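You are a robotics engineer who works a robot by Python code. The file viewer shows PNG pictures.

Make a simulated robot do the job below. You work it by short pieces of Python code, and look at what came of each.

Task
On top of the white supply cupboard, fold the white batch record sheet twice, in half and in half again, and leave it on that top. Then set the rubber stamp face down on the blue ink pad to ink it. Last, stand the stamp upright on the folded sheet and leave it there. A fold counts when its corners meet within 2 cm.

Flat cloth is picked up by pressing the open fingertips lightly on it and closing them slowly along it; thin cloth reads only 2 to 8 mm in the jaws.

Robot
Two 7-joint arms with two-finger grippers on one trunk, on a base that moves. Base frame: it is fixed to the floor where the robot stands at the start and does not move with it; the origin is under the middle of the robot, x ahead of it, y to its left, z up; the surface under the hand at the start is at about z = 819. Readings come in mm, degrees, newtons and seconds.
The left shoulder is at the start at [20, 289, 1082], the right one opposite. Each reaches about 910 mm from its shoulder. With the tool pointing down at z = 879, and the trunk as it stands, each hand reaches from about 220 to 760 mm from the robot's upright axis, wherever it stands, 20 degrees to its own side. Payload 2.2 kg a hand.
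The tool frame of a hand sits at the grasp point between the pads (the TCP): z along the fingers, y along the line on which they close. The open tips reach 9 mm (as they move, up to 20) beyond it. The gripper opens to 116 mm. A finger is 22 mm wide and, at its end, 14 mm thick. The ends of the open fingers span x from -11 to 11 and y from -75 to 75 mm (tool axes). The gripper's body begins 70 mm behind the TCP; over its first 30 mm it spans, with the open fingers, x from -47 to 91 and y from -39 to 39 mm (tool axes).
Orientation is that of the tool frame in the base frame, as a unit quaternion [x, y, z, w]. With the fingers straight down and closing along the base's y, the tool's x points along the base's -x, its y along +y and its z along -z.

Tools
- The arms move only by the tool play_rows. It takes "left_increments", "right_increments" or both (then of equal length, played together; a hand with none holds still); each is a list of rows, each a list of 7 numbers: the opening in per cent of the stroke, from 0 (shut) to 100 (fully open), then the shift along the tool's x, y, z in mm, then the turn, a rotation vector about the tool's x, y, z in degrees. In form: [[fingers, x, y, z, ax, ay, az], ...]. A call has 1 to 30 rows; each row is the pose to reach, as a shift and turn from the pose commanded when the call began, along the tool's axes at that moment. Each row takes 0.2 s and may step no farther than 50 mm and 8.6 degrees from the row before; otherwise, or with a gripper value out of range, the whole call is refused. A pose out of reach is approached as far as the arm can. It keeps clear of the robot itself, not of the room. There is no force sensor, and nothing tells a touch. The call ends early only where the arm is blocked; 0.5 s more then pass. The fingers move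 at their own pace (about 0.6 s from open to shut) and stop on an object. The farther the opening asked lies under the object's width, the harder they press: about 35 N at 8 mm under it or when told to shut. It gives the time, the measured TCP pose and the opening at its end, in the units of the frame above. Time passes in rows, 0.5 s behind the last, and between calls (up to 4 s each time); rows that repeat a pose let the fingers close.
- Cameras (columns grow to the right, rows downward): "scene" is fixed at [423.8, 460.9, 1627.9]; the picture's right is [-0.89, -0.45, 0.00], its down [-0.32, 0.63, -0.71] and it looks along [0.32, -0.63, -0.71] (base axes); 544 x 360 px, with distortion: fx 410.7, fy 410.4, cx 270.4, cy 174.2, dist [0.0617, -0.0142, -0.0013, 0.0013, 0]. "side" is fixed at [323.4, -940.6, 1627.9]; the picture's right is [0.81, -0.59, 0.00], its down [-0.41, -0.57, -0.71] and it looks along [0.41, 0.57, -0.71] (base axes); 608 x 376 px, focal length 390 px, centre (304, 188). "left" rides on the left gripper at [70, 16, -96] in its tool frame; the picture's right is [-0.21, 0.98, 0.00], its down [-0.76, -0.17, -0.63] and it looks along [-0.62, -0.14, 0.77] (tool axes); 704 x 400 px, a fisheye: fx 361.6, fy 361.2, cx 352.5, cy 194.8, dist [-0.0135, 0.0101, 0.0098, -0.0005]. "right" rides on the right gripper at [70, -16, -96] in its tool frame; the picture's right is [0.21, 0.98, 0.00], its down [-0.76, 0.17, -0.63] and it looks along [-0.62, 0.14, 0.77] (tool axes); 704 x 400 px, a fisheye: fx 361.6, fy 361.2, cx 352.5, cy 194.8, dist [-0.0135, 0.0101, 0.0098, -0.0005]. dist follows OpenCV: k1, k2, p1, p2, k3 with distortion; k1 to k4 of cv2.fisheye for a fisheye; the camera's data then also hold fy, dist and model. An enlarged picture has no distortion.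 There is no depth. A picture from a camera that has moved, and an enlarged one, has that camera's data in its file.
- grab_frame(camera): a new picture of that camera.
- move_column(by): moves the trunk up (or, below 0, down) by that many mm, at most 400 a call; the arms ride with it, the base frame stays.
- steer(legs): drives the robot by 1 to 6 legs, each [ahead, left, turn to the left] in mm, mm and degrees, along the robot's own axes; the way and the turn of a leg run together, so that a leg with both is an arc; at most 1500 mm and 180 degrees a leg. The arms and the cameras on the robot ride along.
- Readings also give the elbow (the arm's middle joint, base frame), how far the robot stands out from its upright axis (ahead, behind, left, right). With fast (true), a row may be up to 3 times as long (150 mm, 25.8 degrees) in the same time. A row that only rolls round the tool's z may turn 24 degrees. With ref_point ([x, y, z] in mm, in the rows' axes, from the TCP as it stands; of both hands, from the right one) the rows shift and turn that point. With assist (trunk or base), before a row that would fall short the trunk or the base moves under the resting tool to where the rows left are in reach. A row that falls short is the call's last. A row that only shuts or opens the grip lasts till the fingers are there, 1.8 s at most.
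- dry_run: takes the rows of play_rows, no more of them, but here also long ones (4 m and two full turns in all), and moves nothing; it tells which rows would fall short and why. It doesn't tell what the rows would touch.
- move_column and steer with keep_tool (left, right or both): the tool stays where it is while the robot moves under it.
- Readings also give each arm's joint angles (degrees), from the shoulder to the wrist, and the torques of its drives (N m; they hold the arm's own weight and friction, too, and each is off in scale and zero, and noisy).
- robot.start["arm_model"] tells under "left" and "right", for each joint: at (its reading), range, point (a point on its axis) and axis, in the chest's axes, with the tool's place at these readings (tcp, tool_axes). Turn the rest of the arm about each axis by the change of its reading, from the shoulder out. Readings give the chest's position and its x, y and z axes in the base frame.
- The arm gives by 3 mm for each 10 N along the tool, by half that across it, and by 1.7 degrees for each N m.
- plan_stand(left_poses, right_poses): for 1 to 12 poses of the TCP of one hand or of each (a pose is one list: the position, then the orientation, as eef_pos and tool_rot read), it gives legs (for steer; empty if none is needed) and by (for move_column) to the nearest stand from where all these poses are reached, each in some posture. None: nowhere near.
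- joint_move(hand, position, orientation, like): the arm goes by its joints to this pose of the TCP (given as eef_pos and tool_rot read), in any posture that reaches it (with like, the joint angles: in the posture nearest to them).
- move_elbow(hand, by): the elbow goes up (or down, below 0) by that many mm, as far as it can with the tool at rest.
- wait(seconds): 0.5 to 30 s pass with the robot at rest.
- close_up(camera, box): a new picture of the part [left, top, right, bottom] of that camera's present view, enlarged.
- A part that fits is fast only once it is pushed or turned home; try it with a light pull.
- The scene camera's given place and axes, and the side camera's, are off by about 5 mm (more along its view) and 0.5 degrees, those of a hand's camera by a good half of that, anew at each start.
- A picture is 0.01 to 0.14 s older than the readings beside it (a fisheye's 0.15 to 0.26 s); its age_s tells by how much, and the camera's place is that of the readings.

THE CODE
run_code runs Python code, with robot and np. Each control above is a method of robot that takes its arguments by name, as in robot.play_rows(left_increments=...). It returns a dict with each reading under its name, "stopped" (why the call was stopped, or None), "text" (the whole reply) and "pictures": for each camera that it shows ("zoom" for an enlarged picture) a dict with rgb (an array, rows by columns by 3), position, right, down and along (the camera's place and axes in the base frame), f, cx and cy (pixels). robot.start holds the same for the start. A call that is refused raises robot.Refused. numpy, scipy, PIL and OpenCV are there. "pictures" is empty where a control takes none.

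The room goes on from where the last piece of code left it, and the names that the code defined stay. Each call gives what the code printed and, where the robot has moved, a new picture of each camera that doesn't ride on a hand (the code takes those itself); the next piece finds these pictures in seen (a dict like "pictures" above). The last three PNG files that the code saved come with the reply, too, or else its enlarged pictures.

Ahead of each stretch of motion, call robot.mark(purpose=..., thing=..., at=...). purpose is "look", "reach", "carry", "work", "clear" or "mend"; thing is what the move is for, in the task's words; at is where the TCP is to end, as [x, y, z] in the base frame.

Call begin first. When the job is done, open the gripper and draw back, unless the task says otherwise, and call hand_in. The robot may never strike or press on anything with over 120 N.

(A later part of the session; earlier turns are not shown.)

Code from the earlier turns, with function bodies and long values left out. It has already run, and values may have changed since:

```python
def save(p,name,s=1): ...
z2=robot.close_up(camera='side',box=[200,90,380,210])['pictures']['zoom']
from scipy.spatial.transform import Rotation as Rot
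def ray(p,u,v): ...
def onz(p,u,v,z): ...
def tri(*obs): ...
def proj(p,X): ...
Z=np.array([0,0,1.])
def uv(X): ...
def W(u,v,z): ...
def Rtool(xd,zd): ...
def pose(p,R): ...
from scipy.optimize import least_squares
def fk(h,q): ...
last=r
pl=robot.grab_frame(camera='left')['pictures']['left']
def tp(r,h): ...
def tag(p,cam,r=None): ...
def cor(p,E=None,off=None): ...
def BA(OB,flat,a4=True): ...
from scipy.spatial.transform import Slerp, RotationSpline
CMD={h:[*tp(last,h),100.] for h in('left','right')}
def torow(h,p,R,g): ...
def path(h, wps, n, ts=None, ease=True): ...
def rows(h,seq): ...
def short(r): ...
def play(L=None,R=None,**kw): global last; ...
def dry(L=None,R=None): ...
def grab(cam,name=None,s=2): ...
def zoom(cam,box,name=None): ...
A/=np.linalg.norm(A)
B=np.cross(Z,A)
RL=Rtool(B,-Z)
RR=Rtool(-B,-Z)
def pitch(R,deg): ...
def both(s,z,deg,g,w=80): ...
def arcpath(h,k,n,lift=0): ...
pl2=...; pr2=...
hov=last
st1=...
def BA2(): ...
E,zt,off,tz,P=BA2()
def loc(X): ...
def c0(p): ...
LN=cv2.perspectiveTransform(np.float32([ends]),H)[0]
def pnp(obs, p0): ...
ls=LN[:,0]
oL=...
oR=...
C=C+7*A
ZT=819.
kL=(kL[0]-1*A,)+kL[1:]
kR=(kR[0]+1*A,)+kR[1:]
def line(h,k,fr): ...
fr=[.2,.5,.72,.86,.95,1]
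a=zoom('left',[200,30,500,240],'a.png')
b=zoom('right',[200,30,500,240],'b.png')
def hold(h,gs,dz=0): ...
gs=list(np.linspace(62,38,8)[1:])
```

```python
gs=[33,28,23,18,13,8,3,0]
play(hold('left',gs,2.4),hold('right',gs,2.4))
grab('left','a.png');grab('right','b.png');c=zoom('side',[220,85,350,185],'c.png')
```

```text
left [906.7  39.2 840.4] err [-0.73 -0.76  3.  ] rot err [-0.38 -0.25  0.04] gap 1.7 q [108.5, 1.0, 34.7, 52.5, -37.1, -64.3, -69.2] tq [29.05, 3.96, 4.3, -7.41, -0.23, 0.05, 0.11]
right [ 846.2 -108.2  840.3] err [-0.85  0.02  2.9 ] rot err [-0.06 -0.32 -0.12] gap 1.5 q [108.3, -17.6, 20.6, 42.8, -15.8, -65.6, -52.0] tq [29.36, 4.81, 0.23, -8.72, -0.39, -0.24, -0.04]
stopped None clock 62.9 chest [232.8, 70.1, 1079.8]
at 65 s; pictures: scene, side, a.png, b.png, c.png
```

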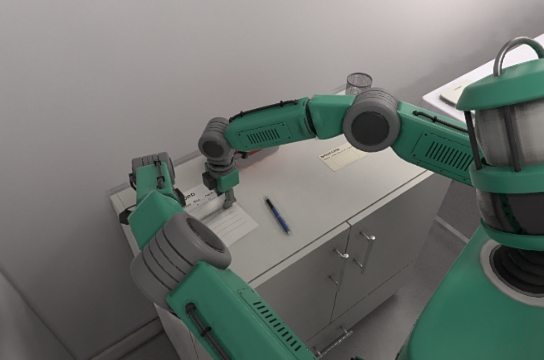

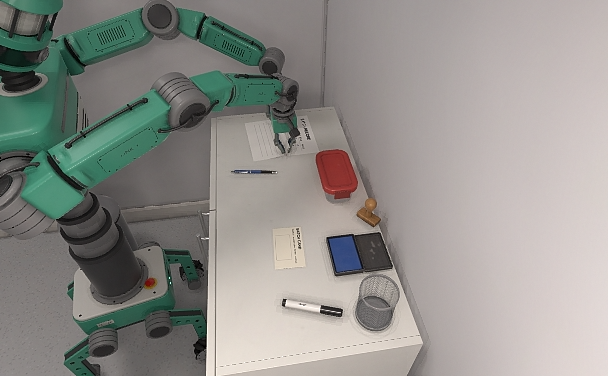

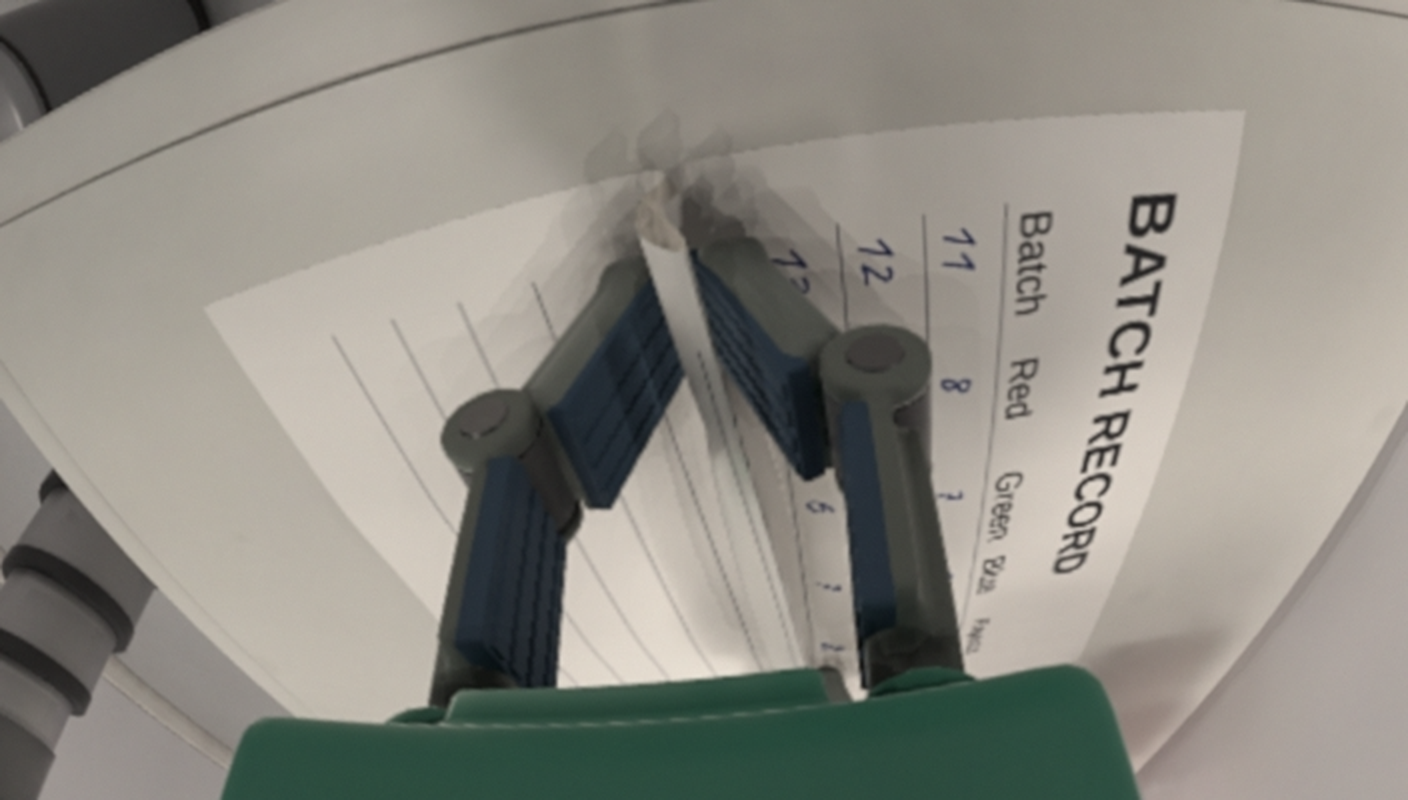

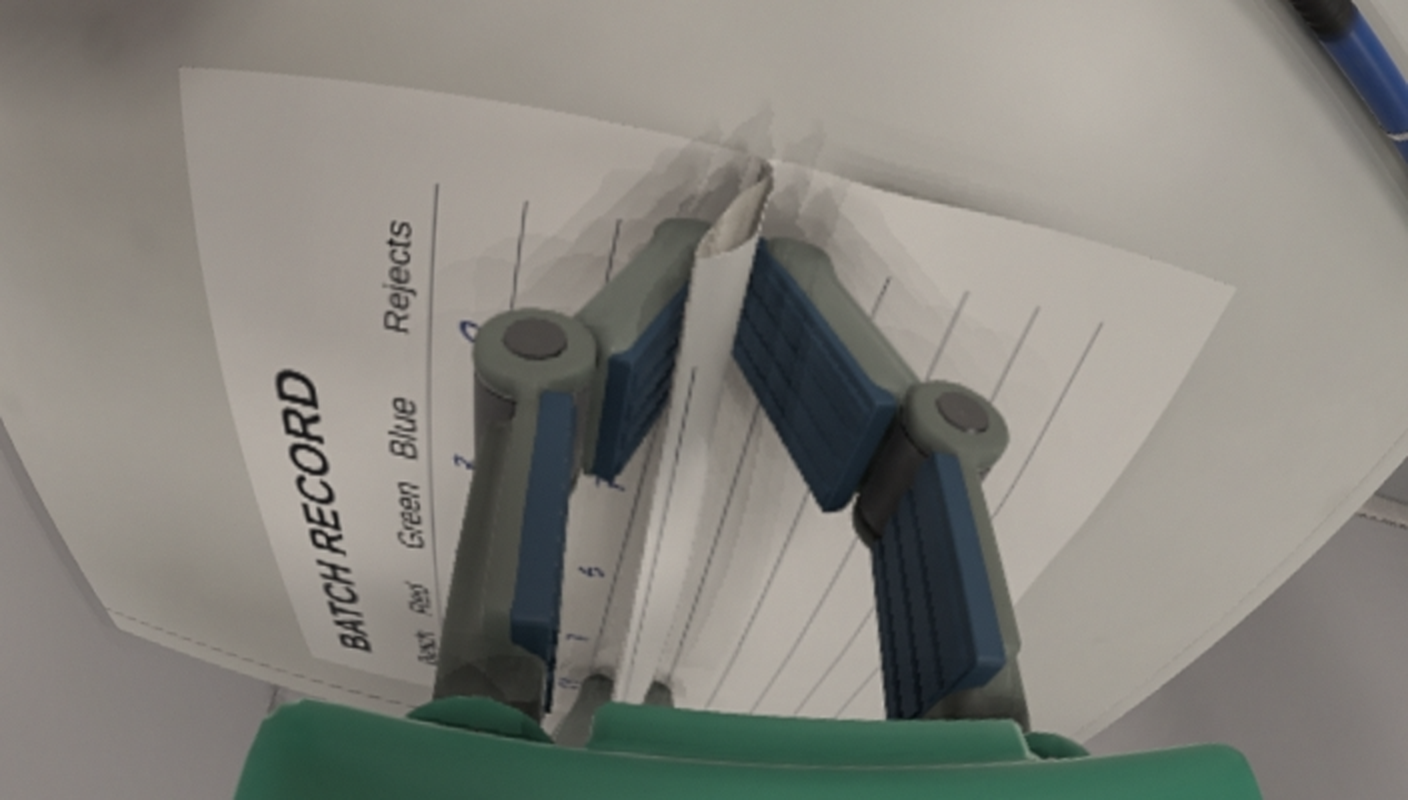

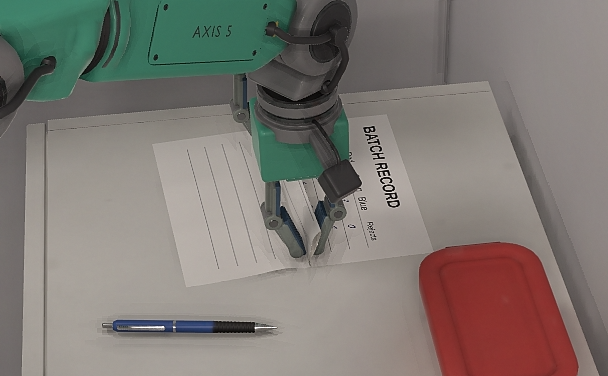

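```python
def shift(h,d,g=None,R=None): 
    p,R0,g0=CMD[h];return (p+d,R0 if R is None else R,g0 if g is None else g)
robot.mark(purpose='work',thing='batch record sheet',at=[float(x) for x in CMD['left'][0]+125*Z])
play(path('left',[shift('left',125*Z)],10),path('right',[shift('right',125*Z)],10))
grab('left','a.png');grab('right','b.png');c=zoom('side',[210,70,360,185],'c.png')
```

```text
left [905.5  40.6 965. ] err [-1.93  0.64  2.6 ] rot err [-0.19 -0.13  0.14] gap 1.7 q [117.8, 1.0, 36.5, 49.1, -33.1, -76.4, -71.4] tq [29.4, 5.16, 3.84, -9.79, -0.52, -0.18, 0.08]
right [ 845.7 -107.3  963.5] err [-1.35  0.92  1.1 ] rot err [ 0.03 -0.25 -0.12] gap 1.5 q [117.8, -16.9, 23.2, 39.5, -13.4, -77.6, -53.2] tq [30.98, 7.15, -0.41, -10.52, -0.54, -0.34, -0.01]
stopped None clock 68.3 chest [234.1, 69.6, 1078.8]
at 71 s; pictures: scene, side, a.png, b.png, c.png
```

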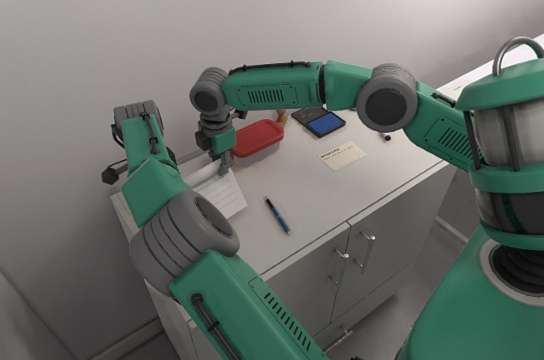

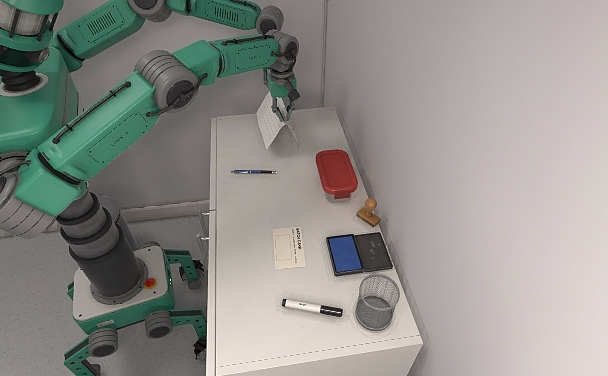

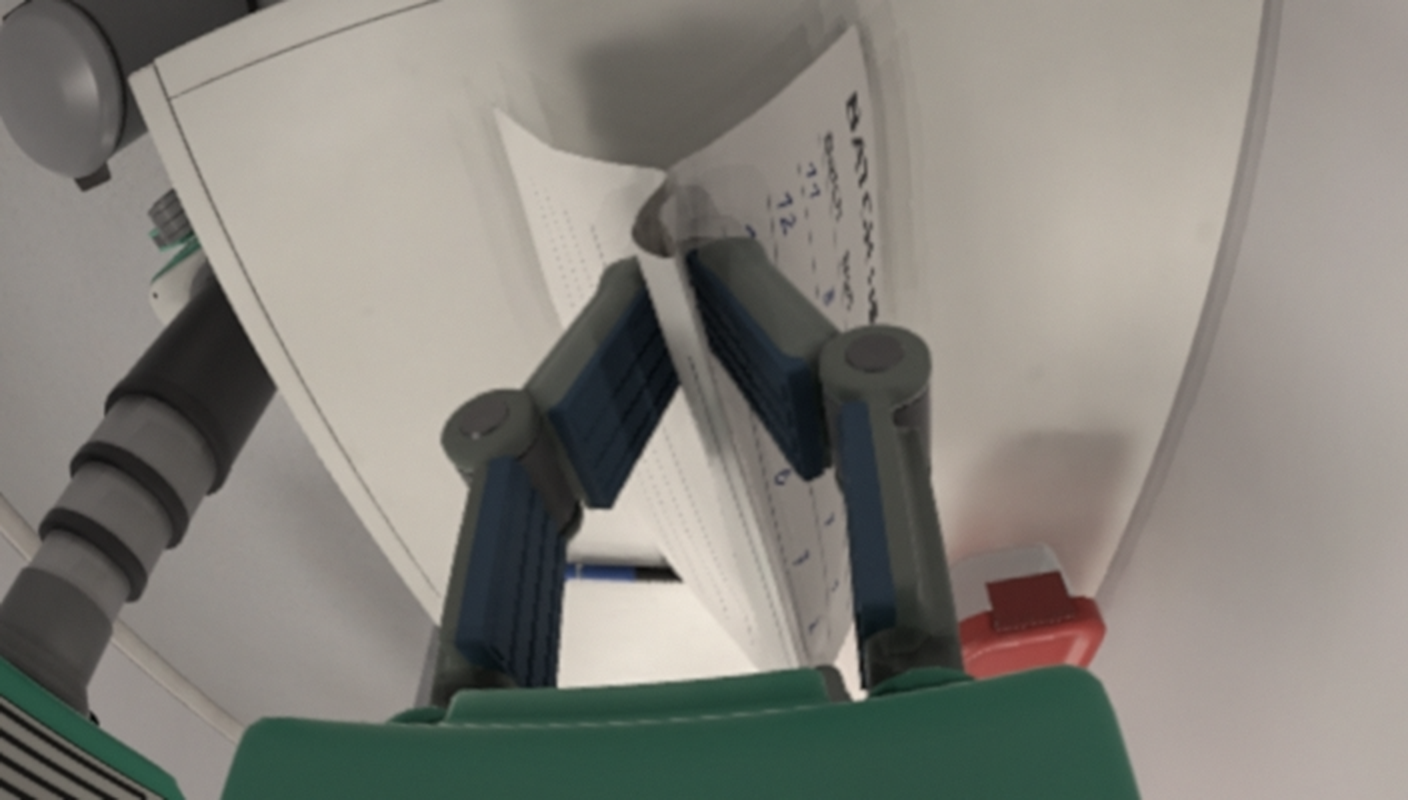

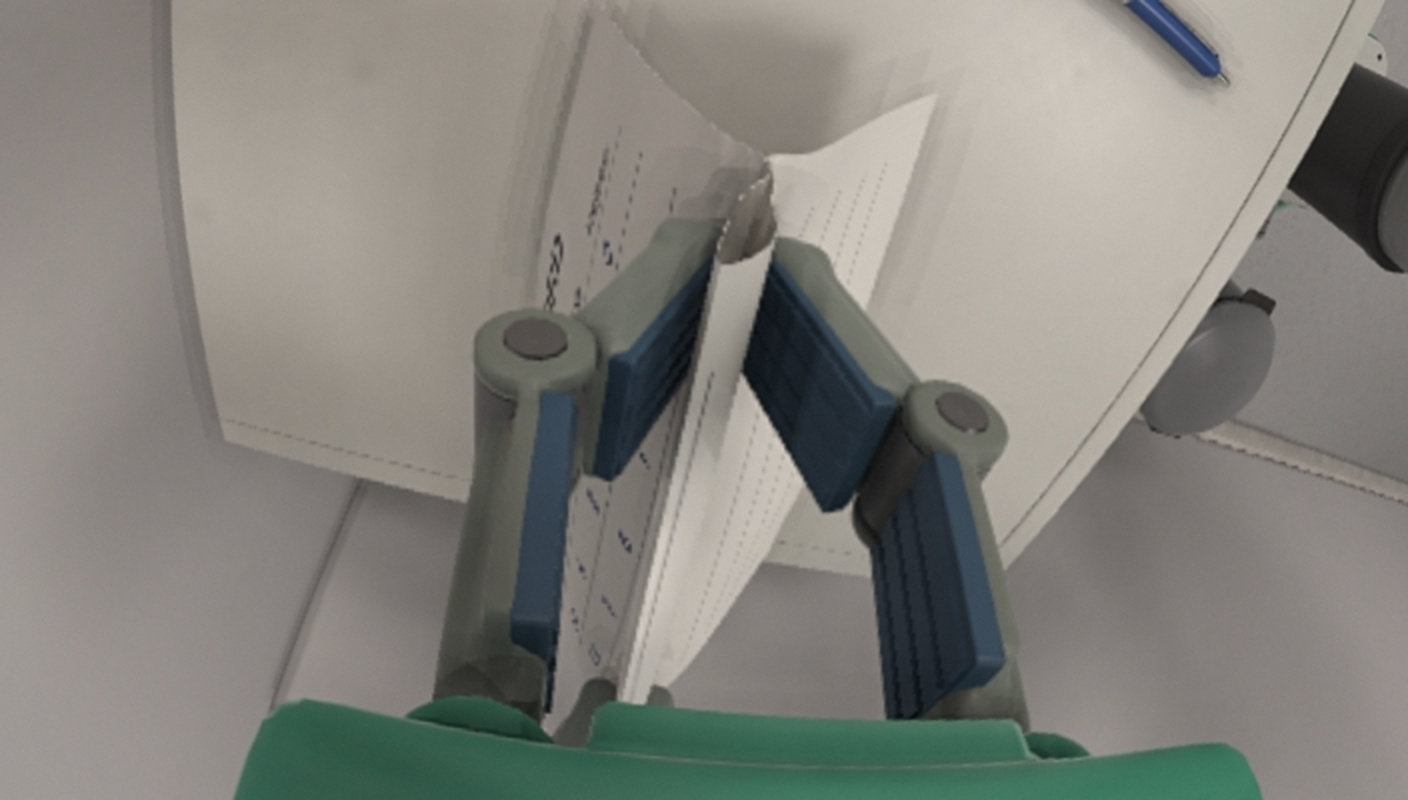

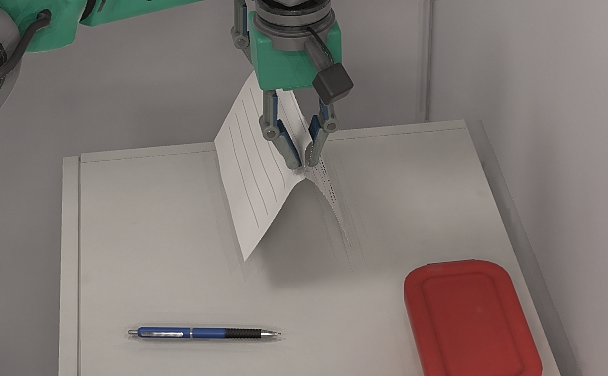

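```python
pl4=grab('left');pr4=grab('right');c=zoom('side',[210,70,360,185])
print('near right',loc(tri((c0(pr4),937/2,94/2),(c0(c),245,261))[0]))
print('far right',loc(tri((c0(pr4),597/2,5/2),(c0(c),347,258))[0]))
print('near left',loc(tri((c0(pl4),496/2,108/2),(c0(c),215,141))[0]))
def intool(p,h,r,u,v,x):
    t,R=tp(r,h);o,d=ray(c0(p),u,v);o=R.inv().apply(o-t);d=R.inv().apply(d);return o+d*(x-o[0])/d[0]
for n,(u,v,x) in dict(piv1=(483,415,13),piv2=(875,352,13),out1=(442,440,12),out2=(932,365,12),tip=(690,252,11),tipout=(760,240,10),padtop1=(548,412,11),padtop2=(790,365,11)).items():
    print('closed',n,intool(pl4,'left',last,u/2,v/2,x))
for n,(u,v,x) in dict(piv1=(358,460,13),piv2=(1030,355,13),tip=(890,214,11),padtop2=(945,345,11)).items():
    print('70',n,intool(pl2,'left',hov,u/2,v/2,x))
for n,(u,v,x) in dict(piv1=(275,515,13),piv2=(1150,385,13),tip=(1049,216,11)).items():
    print('114',n,intool(pl,'left',st1,u/2,v/2,x))
print(uv(C))
```

```text
near right [ -59.76 -101.9   850.5 ]
far right [  39.63 -103.01  837.53]
near left [-60.18 100.1  852.57]
closed piv1 [ 13.   -24.26 -22.72]
closed piv2 [ 13.    26.73 -23.18]
closed out1 [ 12.   -30.39 -25.3 ]
closed out2 [ 12.    33.1  -26.11]
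closed tip [11.    2.53 13.75]
closed tipout [10.   14.19 15.32]
closed padtop1 [ 11.   -15.68 -21.86]
closed padtop2 [ 11.    16.26 -20.46]
70 piv1 [ 13.   -42.84 -27.18]
70 piv2 [ 13.    45.39 -27.96]
70 tip [11.   37.13 15.53]
70 padtop2 [ 11.    36.53 -21.04]
114 piv1 [ 13.   -56.14 -36.04]
114 piv2 [ 13.    54.78 -36.22]
114 tip [11.   59.7   7.65]
[807.08 345.45   0.  ]
at 76 s; pictures: 058_zoom.png
```

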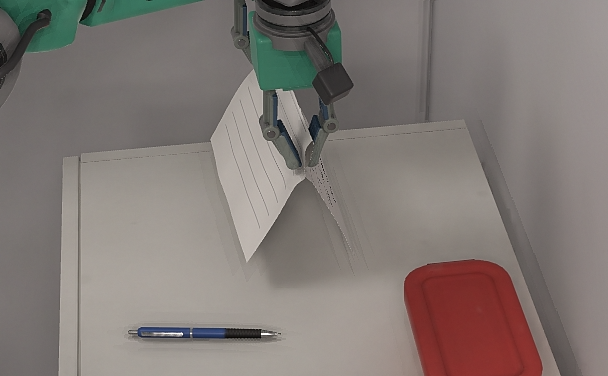

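```python
def tipk(s,h,deg,g=0):
    out=[]
    for R0,w,o in((RL,80,-1),(RR,-80,1)):
        R=pitch(R0,deg);out.append((C+(s+o)*A+w*B+(ZT+h)*Z-R.apply([0,0,19]),R,g))
    return out
ks=[tipk(12,126,35),tipk(12,116,58),tipk(-15,94,60),tipk(-50,66,58)]
ts=np.array([.35,.62,.8,1])
L=path('left',[k[0] for k in ks],20,ts);R=path('right',[k[1] for k in ks],20,ts)
r=dry(L,R)
if 'every row' in r['text']:
    robot.mark(purpose='work',thing='batch record sheet',at=[float(x) for x in tipk(-100,18,54)[0][0]])
    play(L,R)
    grab('left','a.png');grab('right','b.png');c=zoom('side',[200,80,350,195],'c.png')
```

```text
every row is in reach
left [845.3  65.9 896.5] err [-1.22  0.23  1.43] rot err [-0.14  0.13  0.13] gap 1.7 q [136.4, -12.0, 10.7, 116.5, 9.4, 39.6, -92.2] tq [22.52, 7.35, 0.04, -6.29, -0.05, 1.15, 0.06]
right [783.7 -81.5 898. ] err [-2.44  1.01  2.93] rot err [0.05 0.02 0.25] gap 1.5 q [119.9, -7.0, 46.6, 101.5, -125.3, -68.0, 42.3] tq [26.05, 6.66, 4.86, -5.11, -0.66, -0.82, -0.07]
stopped None clock 87.3 chest [231.6, 69.4, 1083.2]
at 90 s; pictures: scene, side, a.png, b.png, c.png
```

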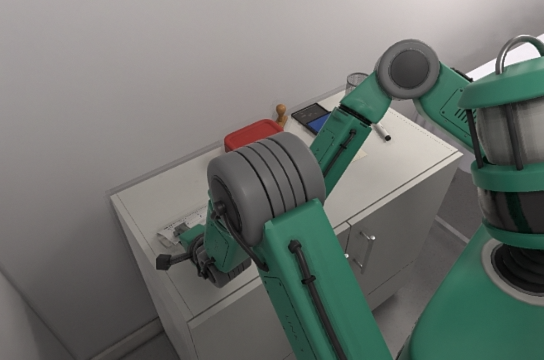

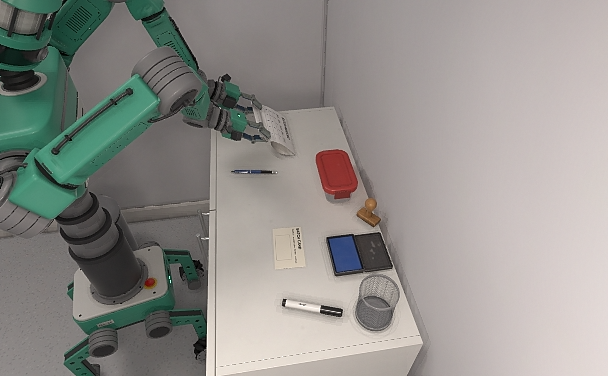

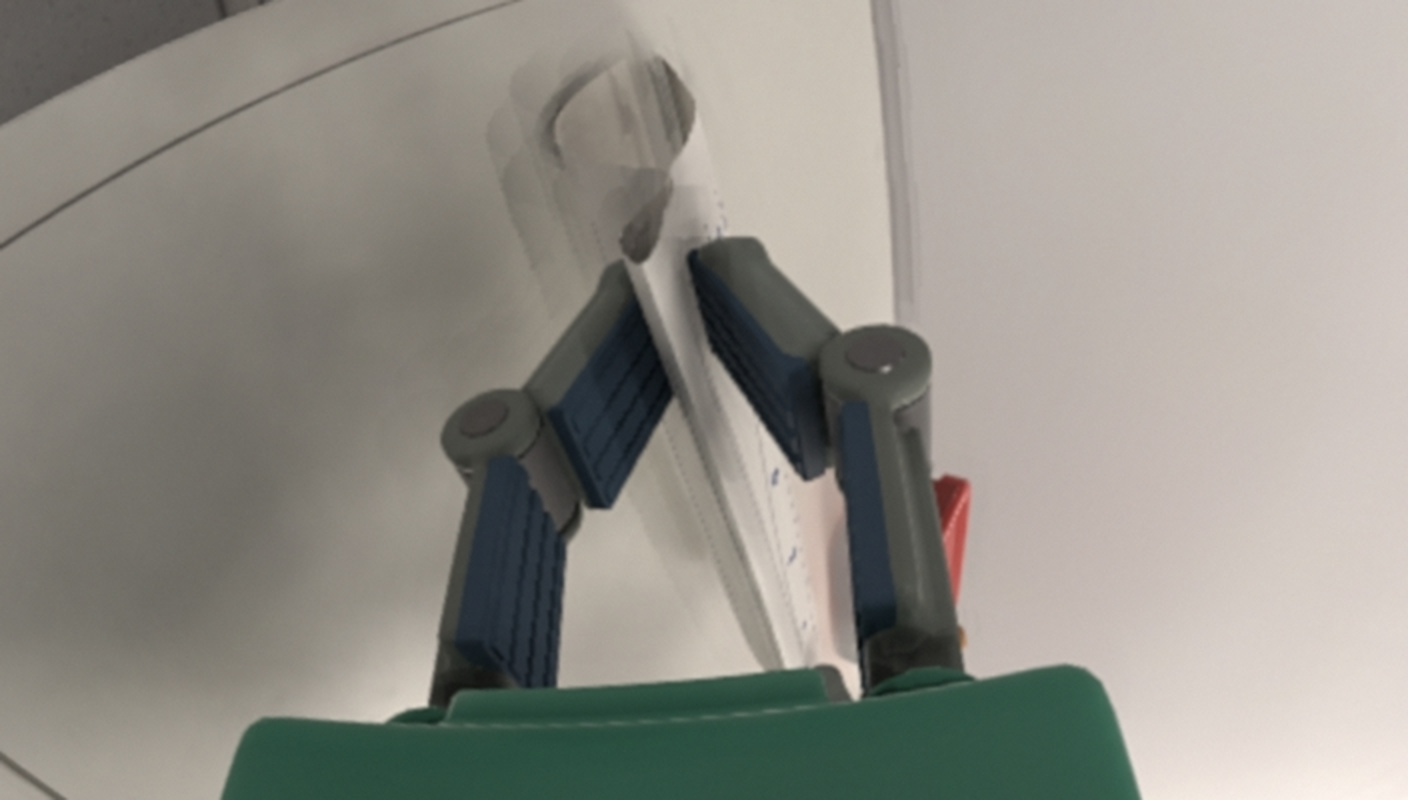

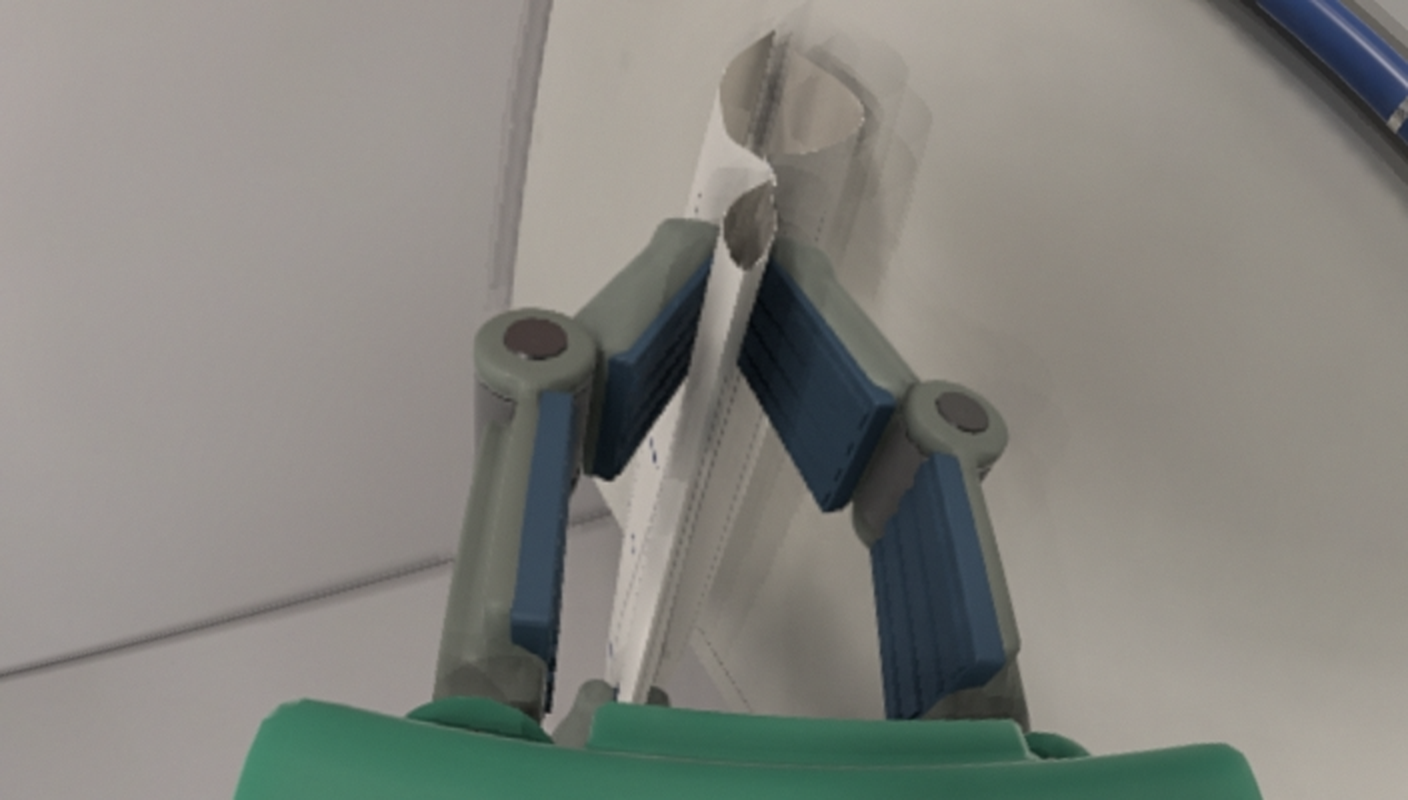

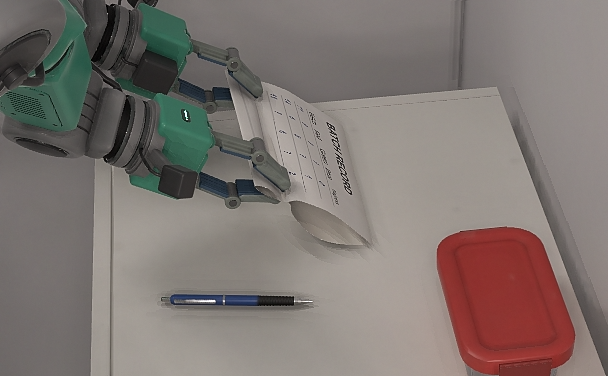

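```python
ks=[tipk(-80,36,56),tipk(-102,16,54)]
L=path('left',[k[0] for k in ks],7);R=path('right',[k[1] for k in ks],7)
r=dry(L,R)
if 'every row' in r['text']:
    play(L,R)
    grab('left','a.png');grab('right','b.png');c=zoom('side',[200,95,330,195],'c.png')
```

```text
every row is in reach
left [796.7  87.5 849.4] err [-2.59  1.9   3.23] rot err [-0.11 -0.11  0.23] gap 1.7 q [132.2, -9.6, 12.9, 123.3, 11.2, 46.7, -95.9] tq [22.47, 5.98, 2.6, -3.97, -0.28, 1.26, 0.14]
right [736.6 -60.6 847.7] err [-2.32  1.98  1.53] rot err [-0.09 -0.04  0.05] gap 1.5 q [116.7, -10.1, 46.6, 105.9, -124.9, -70.8, 48.6] tq [24.17, 5.77, 5.73, -4.66, -0.72, -0.57, -0.08]
stopped None clock 96.3 chest [231.6, 69.7, 1082.9]
at 98 s; pictures: scene, side, a.png, b.png, c.png
```

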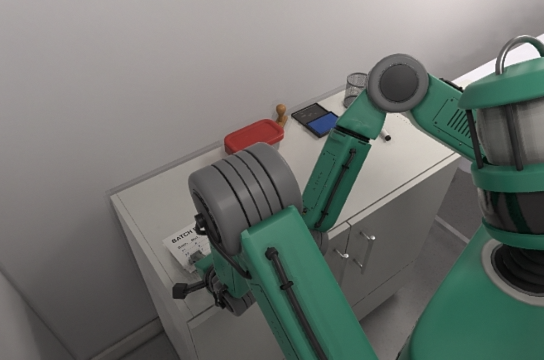

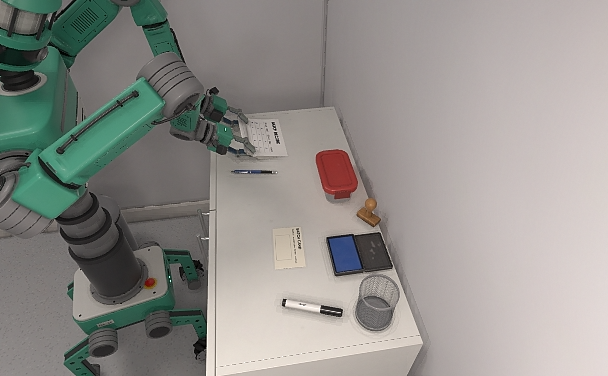

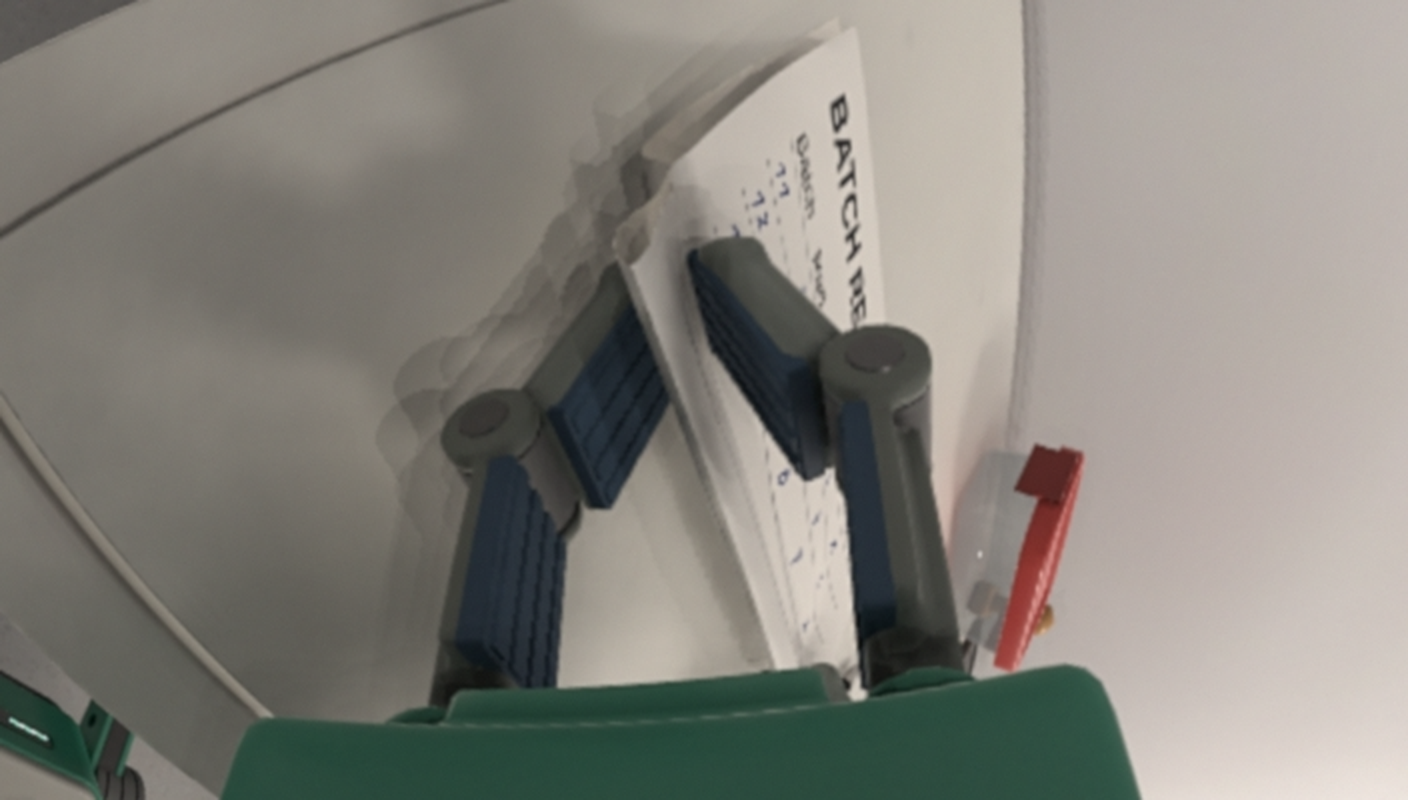

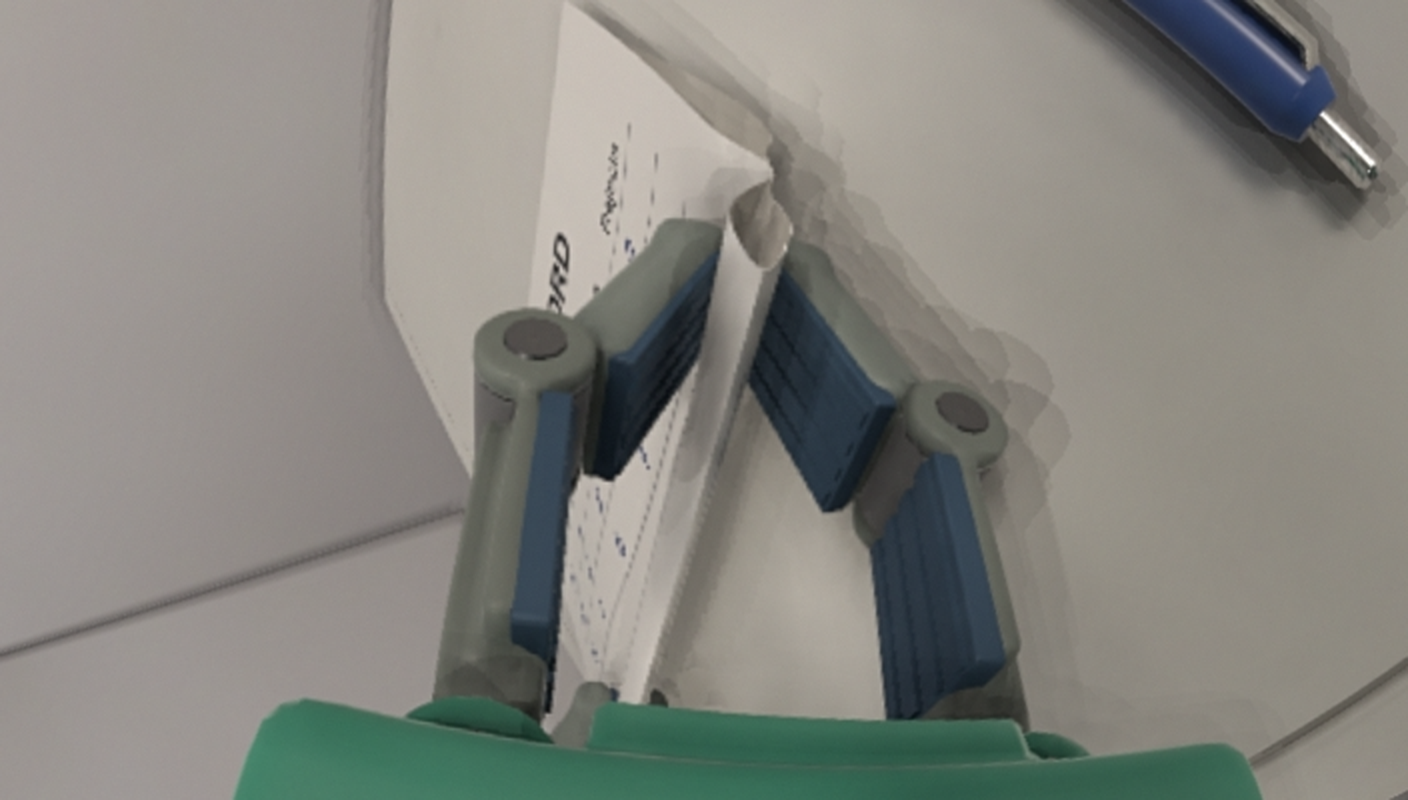

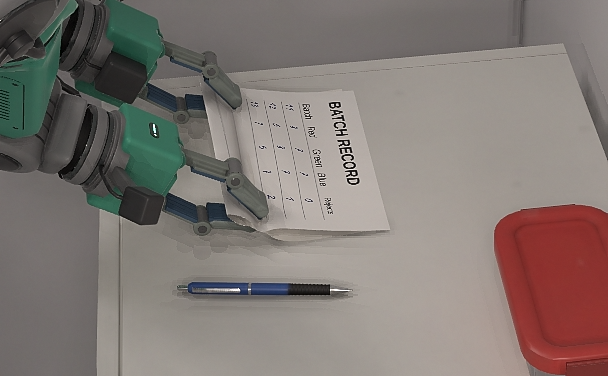

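```python
def rel(i,seq): return [tipk(*s)[i] for s in seq]
seq=[(-102,18,54,10),(-102,21,54,20),(-102,23,54,24),(-104,24,54,24),(-111,26,54,24),(-122,30,54,24),(-135,36,53,24),(-147,44,51,24),(-154,52,49,24)]
robot.mark(purpose='clear',thing='batch record sheet',at=[float(x) for x in tipk(*seq[-1])[0][0]])
play(rel(0,seq),rel(1,seq))
grab('left','a.png');grab('right','b.png');c=zoom('side',[200,95,330,195],'c.png')
```

```text
left [753.1 105.8 884.4] err [0.77 0.38 0.93] rot err [-0.31 -0.19  0.27] gap 26.9 q [142.6, -8.8, 14.8, 132.4, 12.5, 40.6, -95.3] tq [18.76, 6.0, 1.37, -4.42, -0.15, 0.94, 0.01]
right [690.1 -41.9 886.2] err [-1.86  0.86  2.73] rot err [-0.1  -0.41  0.12] gap 26.8 q [121.9, -7.7, 54.0, 113.1, -116.8, -72.9, 46.5] tq [22.65, 7.28, 5.9, -4.08, -0.68, -0.65, -0.02]
stopped None clock 101.7 chest [231.6, 70.0, 1081.6]
at 102 s; pictures: scene, side, a.png, b.png, c.png
```

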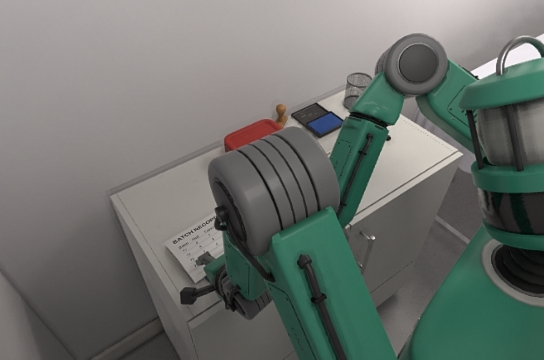

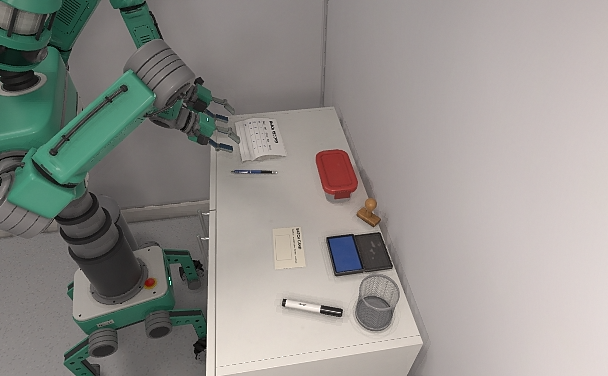

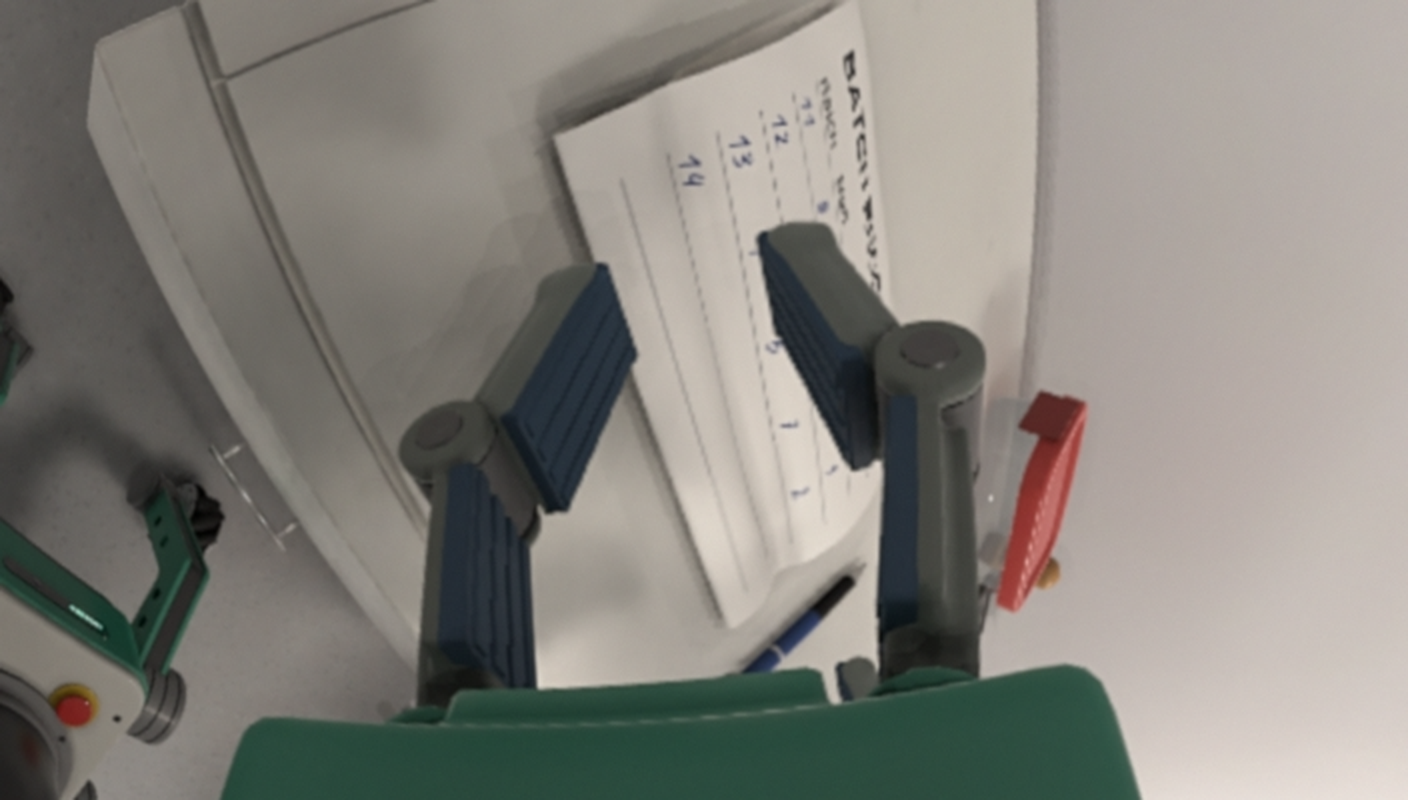

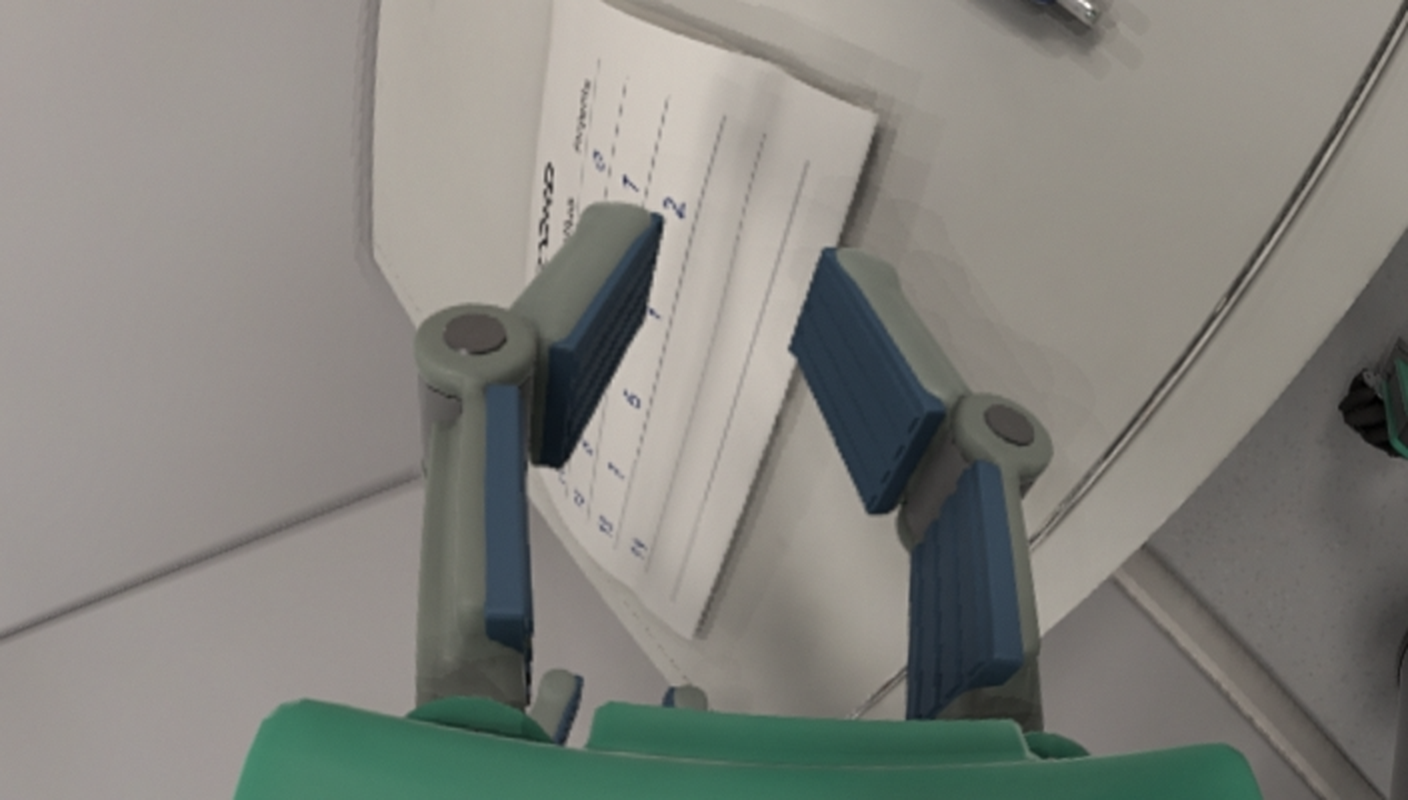

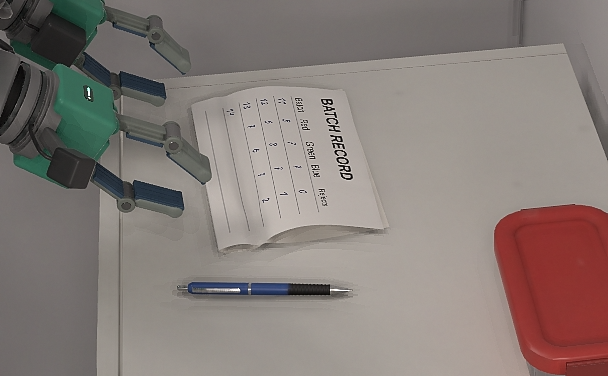

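```python
s1=zoom('side',[225,108,300,170],'a.png');l1=zoom('left',[240,0,480,330],'b.png');r1=zoom('right',[230,0,470,330],'c.png')
```

```text
at 102 s; pictures: a.png, b.png, c.png
```

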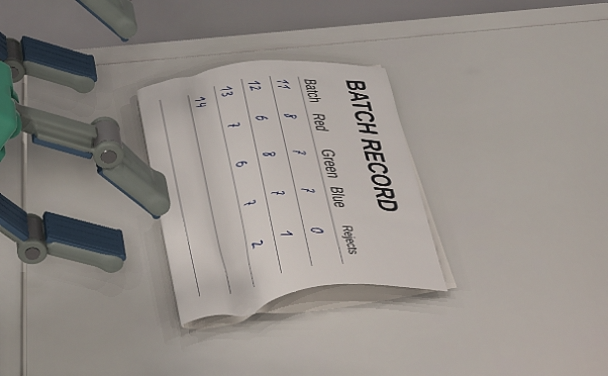

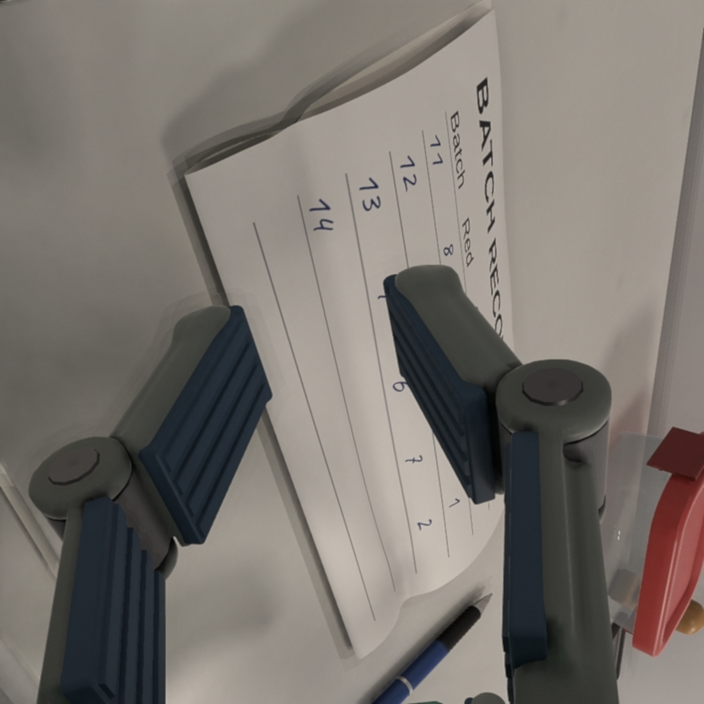

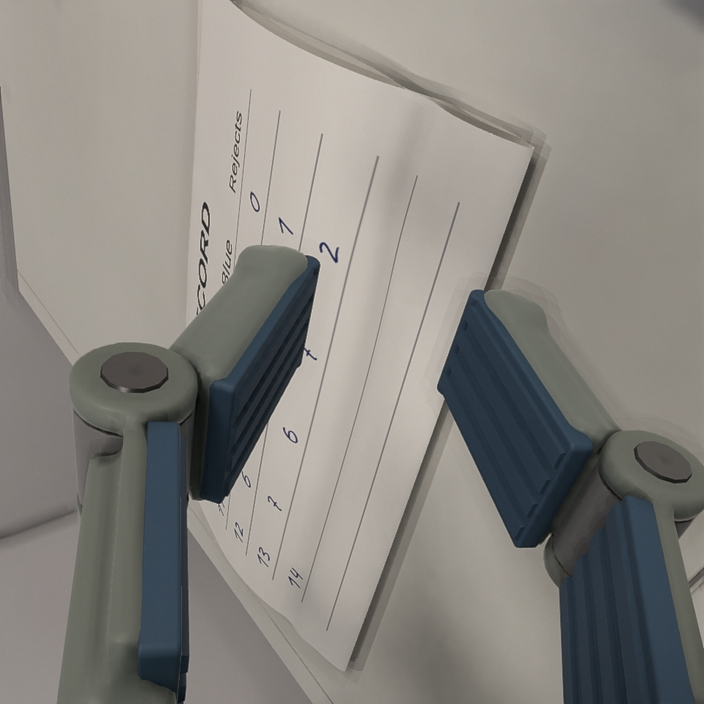

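```python
c1=zoom('scene',[150,210,240,295],'a.png')
s2=zoom('side',[232,140,296,172],'b.png')
```

```text
at 102 s; pictures: a.png, b.png
```

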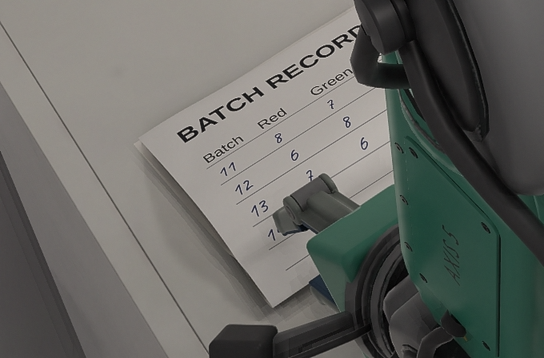

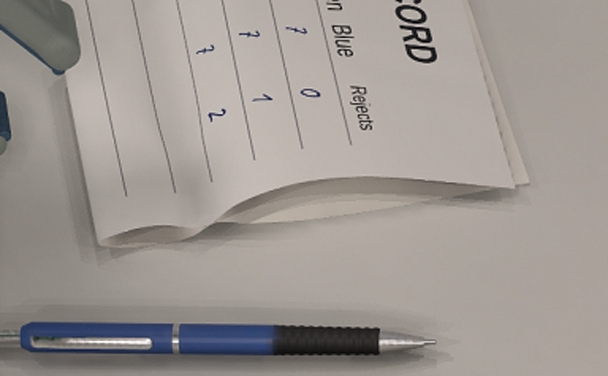

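```python
def T(*obs):
    X,e=tri(*[(c0(p),u,v) for p,u,v in obs]);return loc(X),e
print('crease L',T((l1,188,175),(s1,138,91),(c1,274,307),(r1,347,671)),T((l1,188,175),(r1,347,671)))
print('crease R',T((r1,533,147),(s1,184,327),(l1,362,658)),T((r1,533,147),(l1,362,658)))
print('free L top',T((l1,493,11),(s1,384,66),(c1,139,139)))
print('free L bot',T((l1,490,2),(c1,134,146)))
print('free R top',loc(onz(c0(s1),448,290,821)),'bot',loc(onz(c0(s1),457,287,820)))
print('arch', T((l1,423,130),(s1,270,76)),T((r1,280,110),(s1,312,265)),T((r1,417,176),(s1,231,293)),T((r1,459,202),(s1,199,296)))
print('pen',loc([771.1,-183.1,817]),loc([656.9,-95.9,819]))
print('cup',loc(P['cupFL']),loc(P['cupBL']))
for k,v in dict(boxNL=(z2,388,200),boxFL=(z2,470,190),boxNR=(z2,412,315),boxFR=(z2,515,305)).items(): print(k,loc(onz(c0(v[0]),v[1],v[2],875)))
```

```text
crease L (array([-142.3 ,  101.36,  824.82]), [3.0, 1.2, 1.9, 1.5]) (array([-141.81,  103.17,  825.42]), [1.7, 1.7])
crease R (array([-138.13, -104.29,  821.68]), [2.0, 2.8, 2.7]) (array([-138.21, -102.68,  823.68]), [1.6, 1.6])
free L top (array([ -0.01, 100.  , 819.12]), [0.6, 0.6, 1.1])
free L bot (array([ -5.11, 104.35, 821.44]), [0.0, 0.0])
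free R top [  -1.43 -108.47  821.  ] bot [   3.82 -105.96  820.  ]
arch (array([-66.55,  85.71, 834.01]), [1.3, 1.3]) (array([-68.56, -86.75, 834.54]), [1.5, 1.5]) (array([-111.61,  -85.42,  822.47]), [1.6, 1.6]) (array([-128.06,  -86.1 ,  824.22]), [1.8, 1.8])
pen [ -39.86 -178.52  817.  ] [-178.98 -142.59  819.  ]
cup [-203.01  159.79  818.09] [224.37 131.16 818.31]
boxNL [  78.61 -182.68  875.  ]
boxFL [ 158.8 -185.6  875. ]
boxNR [  61.46 -336.18  875.  ]
boxFR [ 151.7 -344.1  875. ]
at 102 s; pictures: none, as the robot has not moved
```

```python
def G(s,b,z): return C+s*A+b*B+z*Z
Rz1=Rot.from_euler('z',1.0,degrees=True);A2=Rz1.apply(A);B2=Rz1.apply(B)
R2=Rtool(-A2,-Z)
def mix(Ra,Rb,f): return Slerp([0,1],Rot.concatenate([Ra,Rb]))(f)
R0=CMD['left'][1]
L=path('left',[(G(-160,55,905),mix(R0,R2,.45),15),(G(-137,3,875),mix(R0,R2,.96),5),(G(-133,-1,850),R2,5)],22,np.array([.42,.85,1]))
Rr=Rot.from_euler('z',15,degrees=True)*pitch(RR,38)
R=path('right',[(G(-185,-170,925),mix(CMD['right'][1],Rr,.6),40),(G(-175,-235,935),Rr,50),(G(-175,-235,935),Rr,50)],22,np.array([.35,.7,1]))
r=dry(L,R)
if 'every row' in r['text']:
    robot.mark(purpose='reach',thing='batch record sheet',at=[float(x) for x in G(-133,-1,840)])
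    play(L,R)
    l2=grab('left','a.png');r2=grab('right','b.png');c=zoom('side',[200,95,330,195],'c.png')
```

```text
every row is in reach
left [754.2  16.7 852.6] err [-0.12  0.03  2.6 ] rot err [-0.11  0.02  0.09] gap 3.9 q [123.9, 1.7, 36.7, 89.6, 137.8, 49.1, -135.3] tq [25.88, 6.38, 6.21, -6.72, -0.12, 0.13, 0.02]
right [ 623.7 -183.   936.8] err [-0.93 -0.41  1.8 ] rot err [ 0.27 -0.17 -0.17] gap 57.1 q [135.7, 25.1, 47.0, 135.7, -118.2, -54.3, 21.8] tq [19.96, 0.1, 6.33, -4.41, -0.58, -0.19, -0.02]
stopped None clock 107.8 chest [232.0, 68.8, 1080.2]
at 108 s; pictures: scene, side, a.png, b.png, c.png
```

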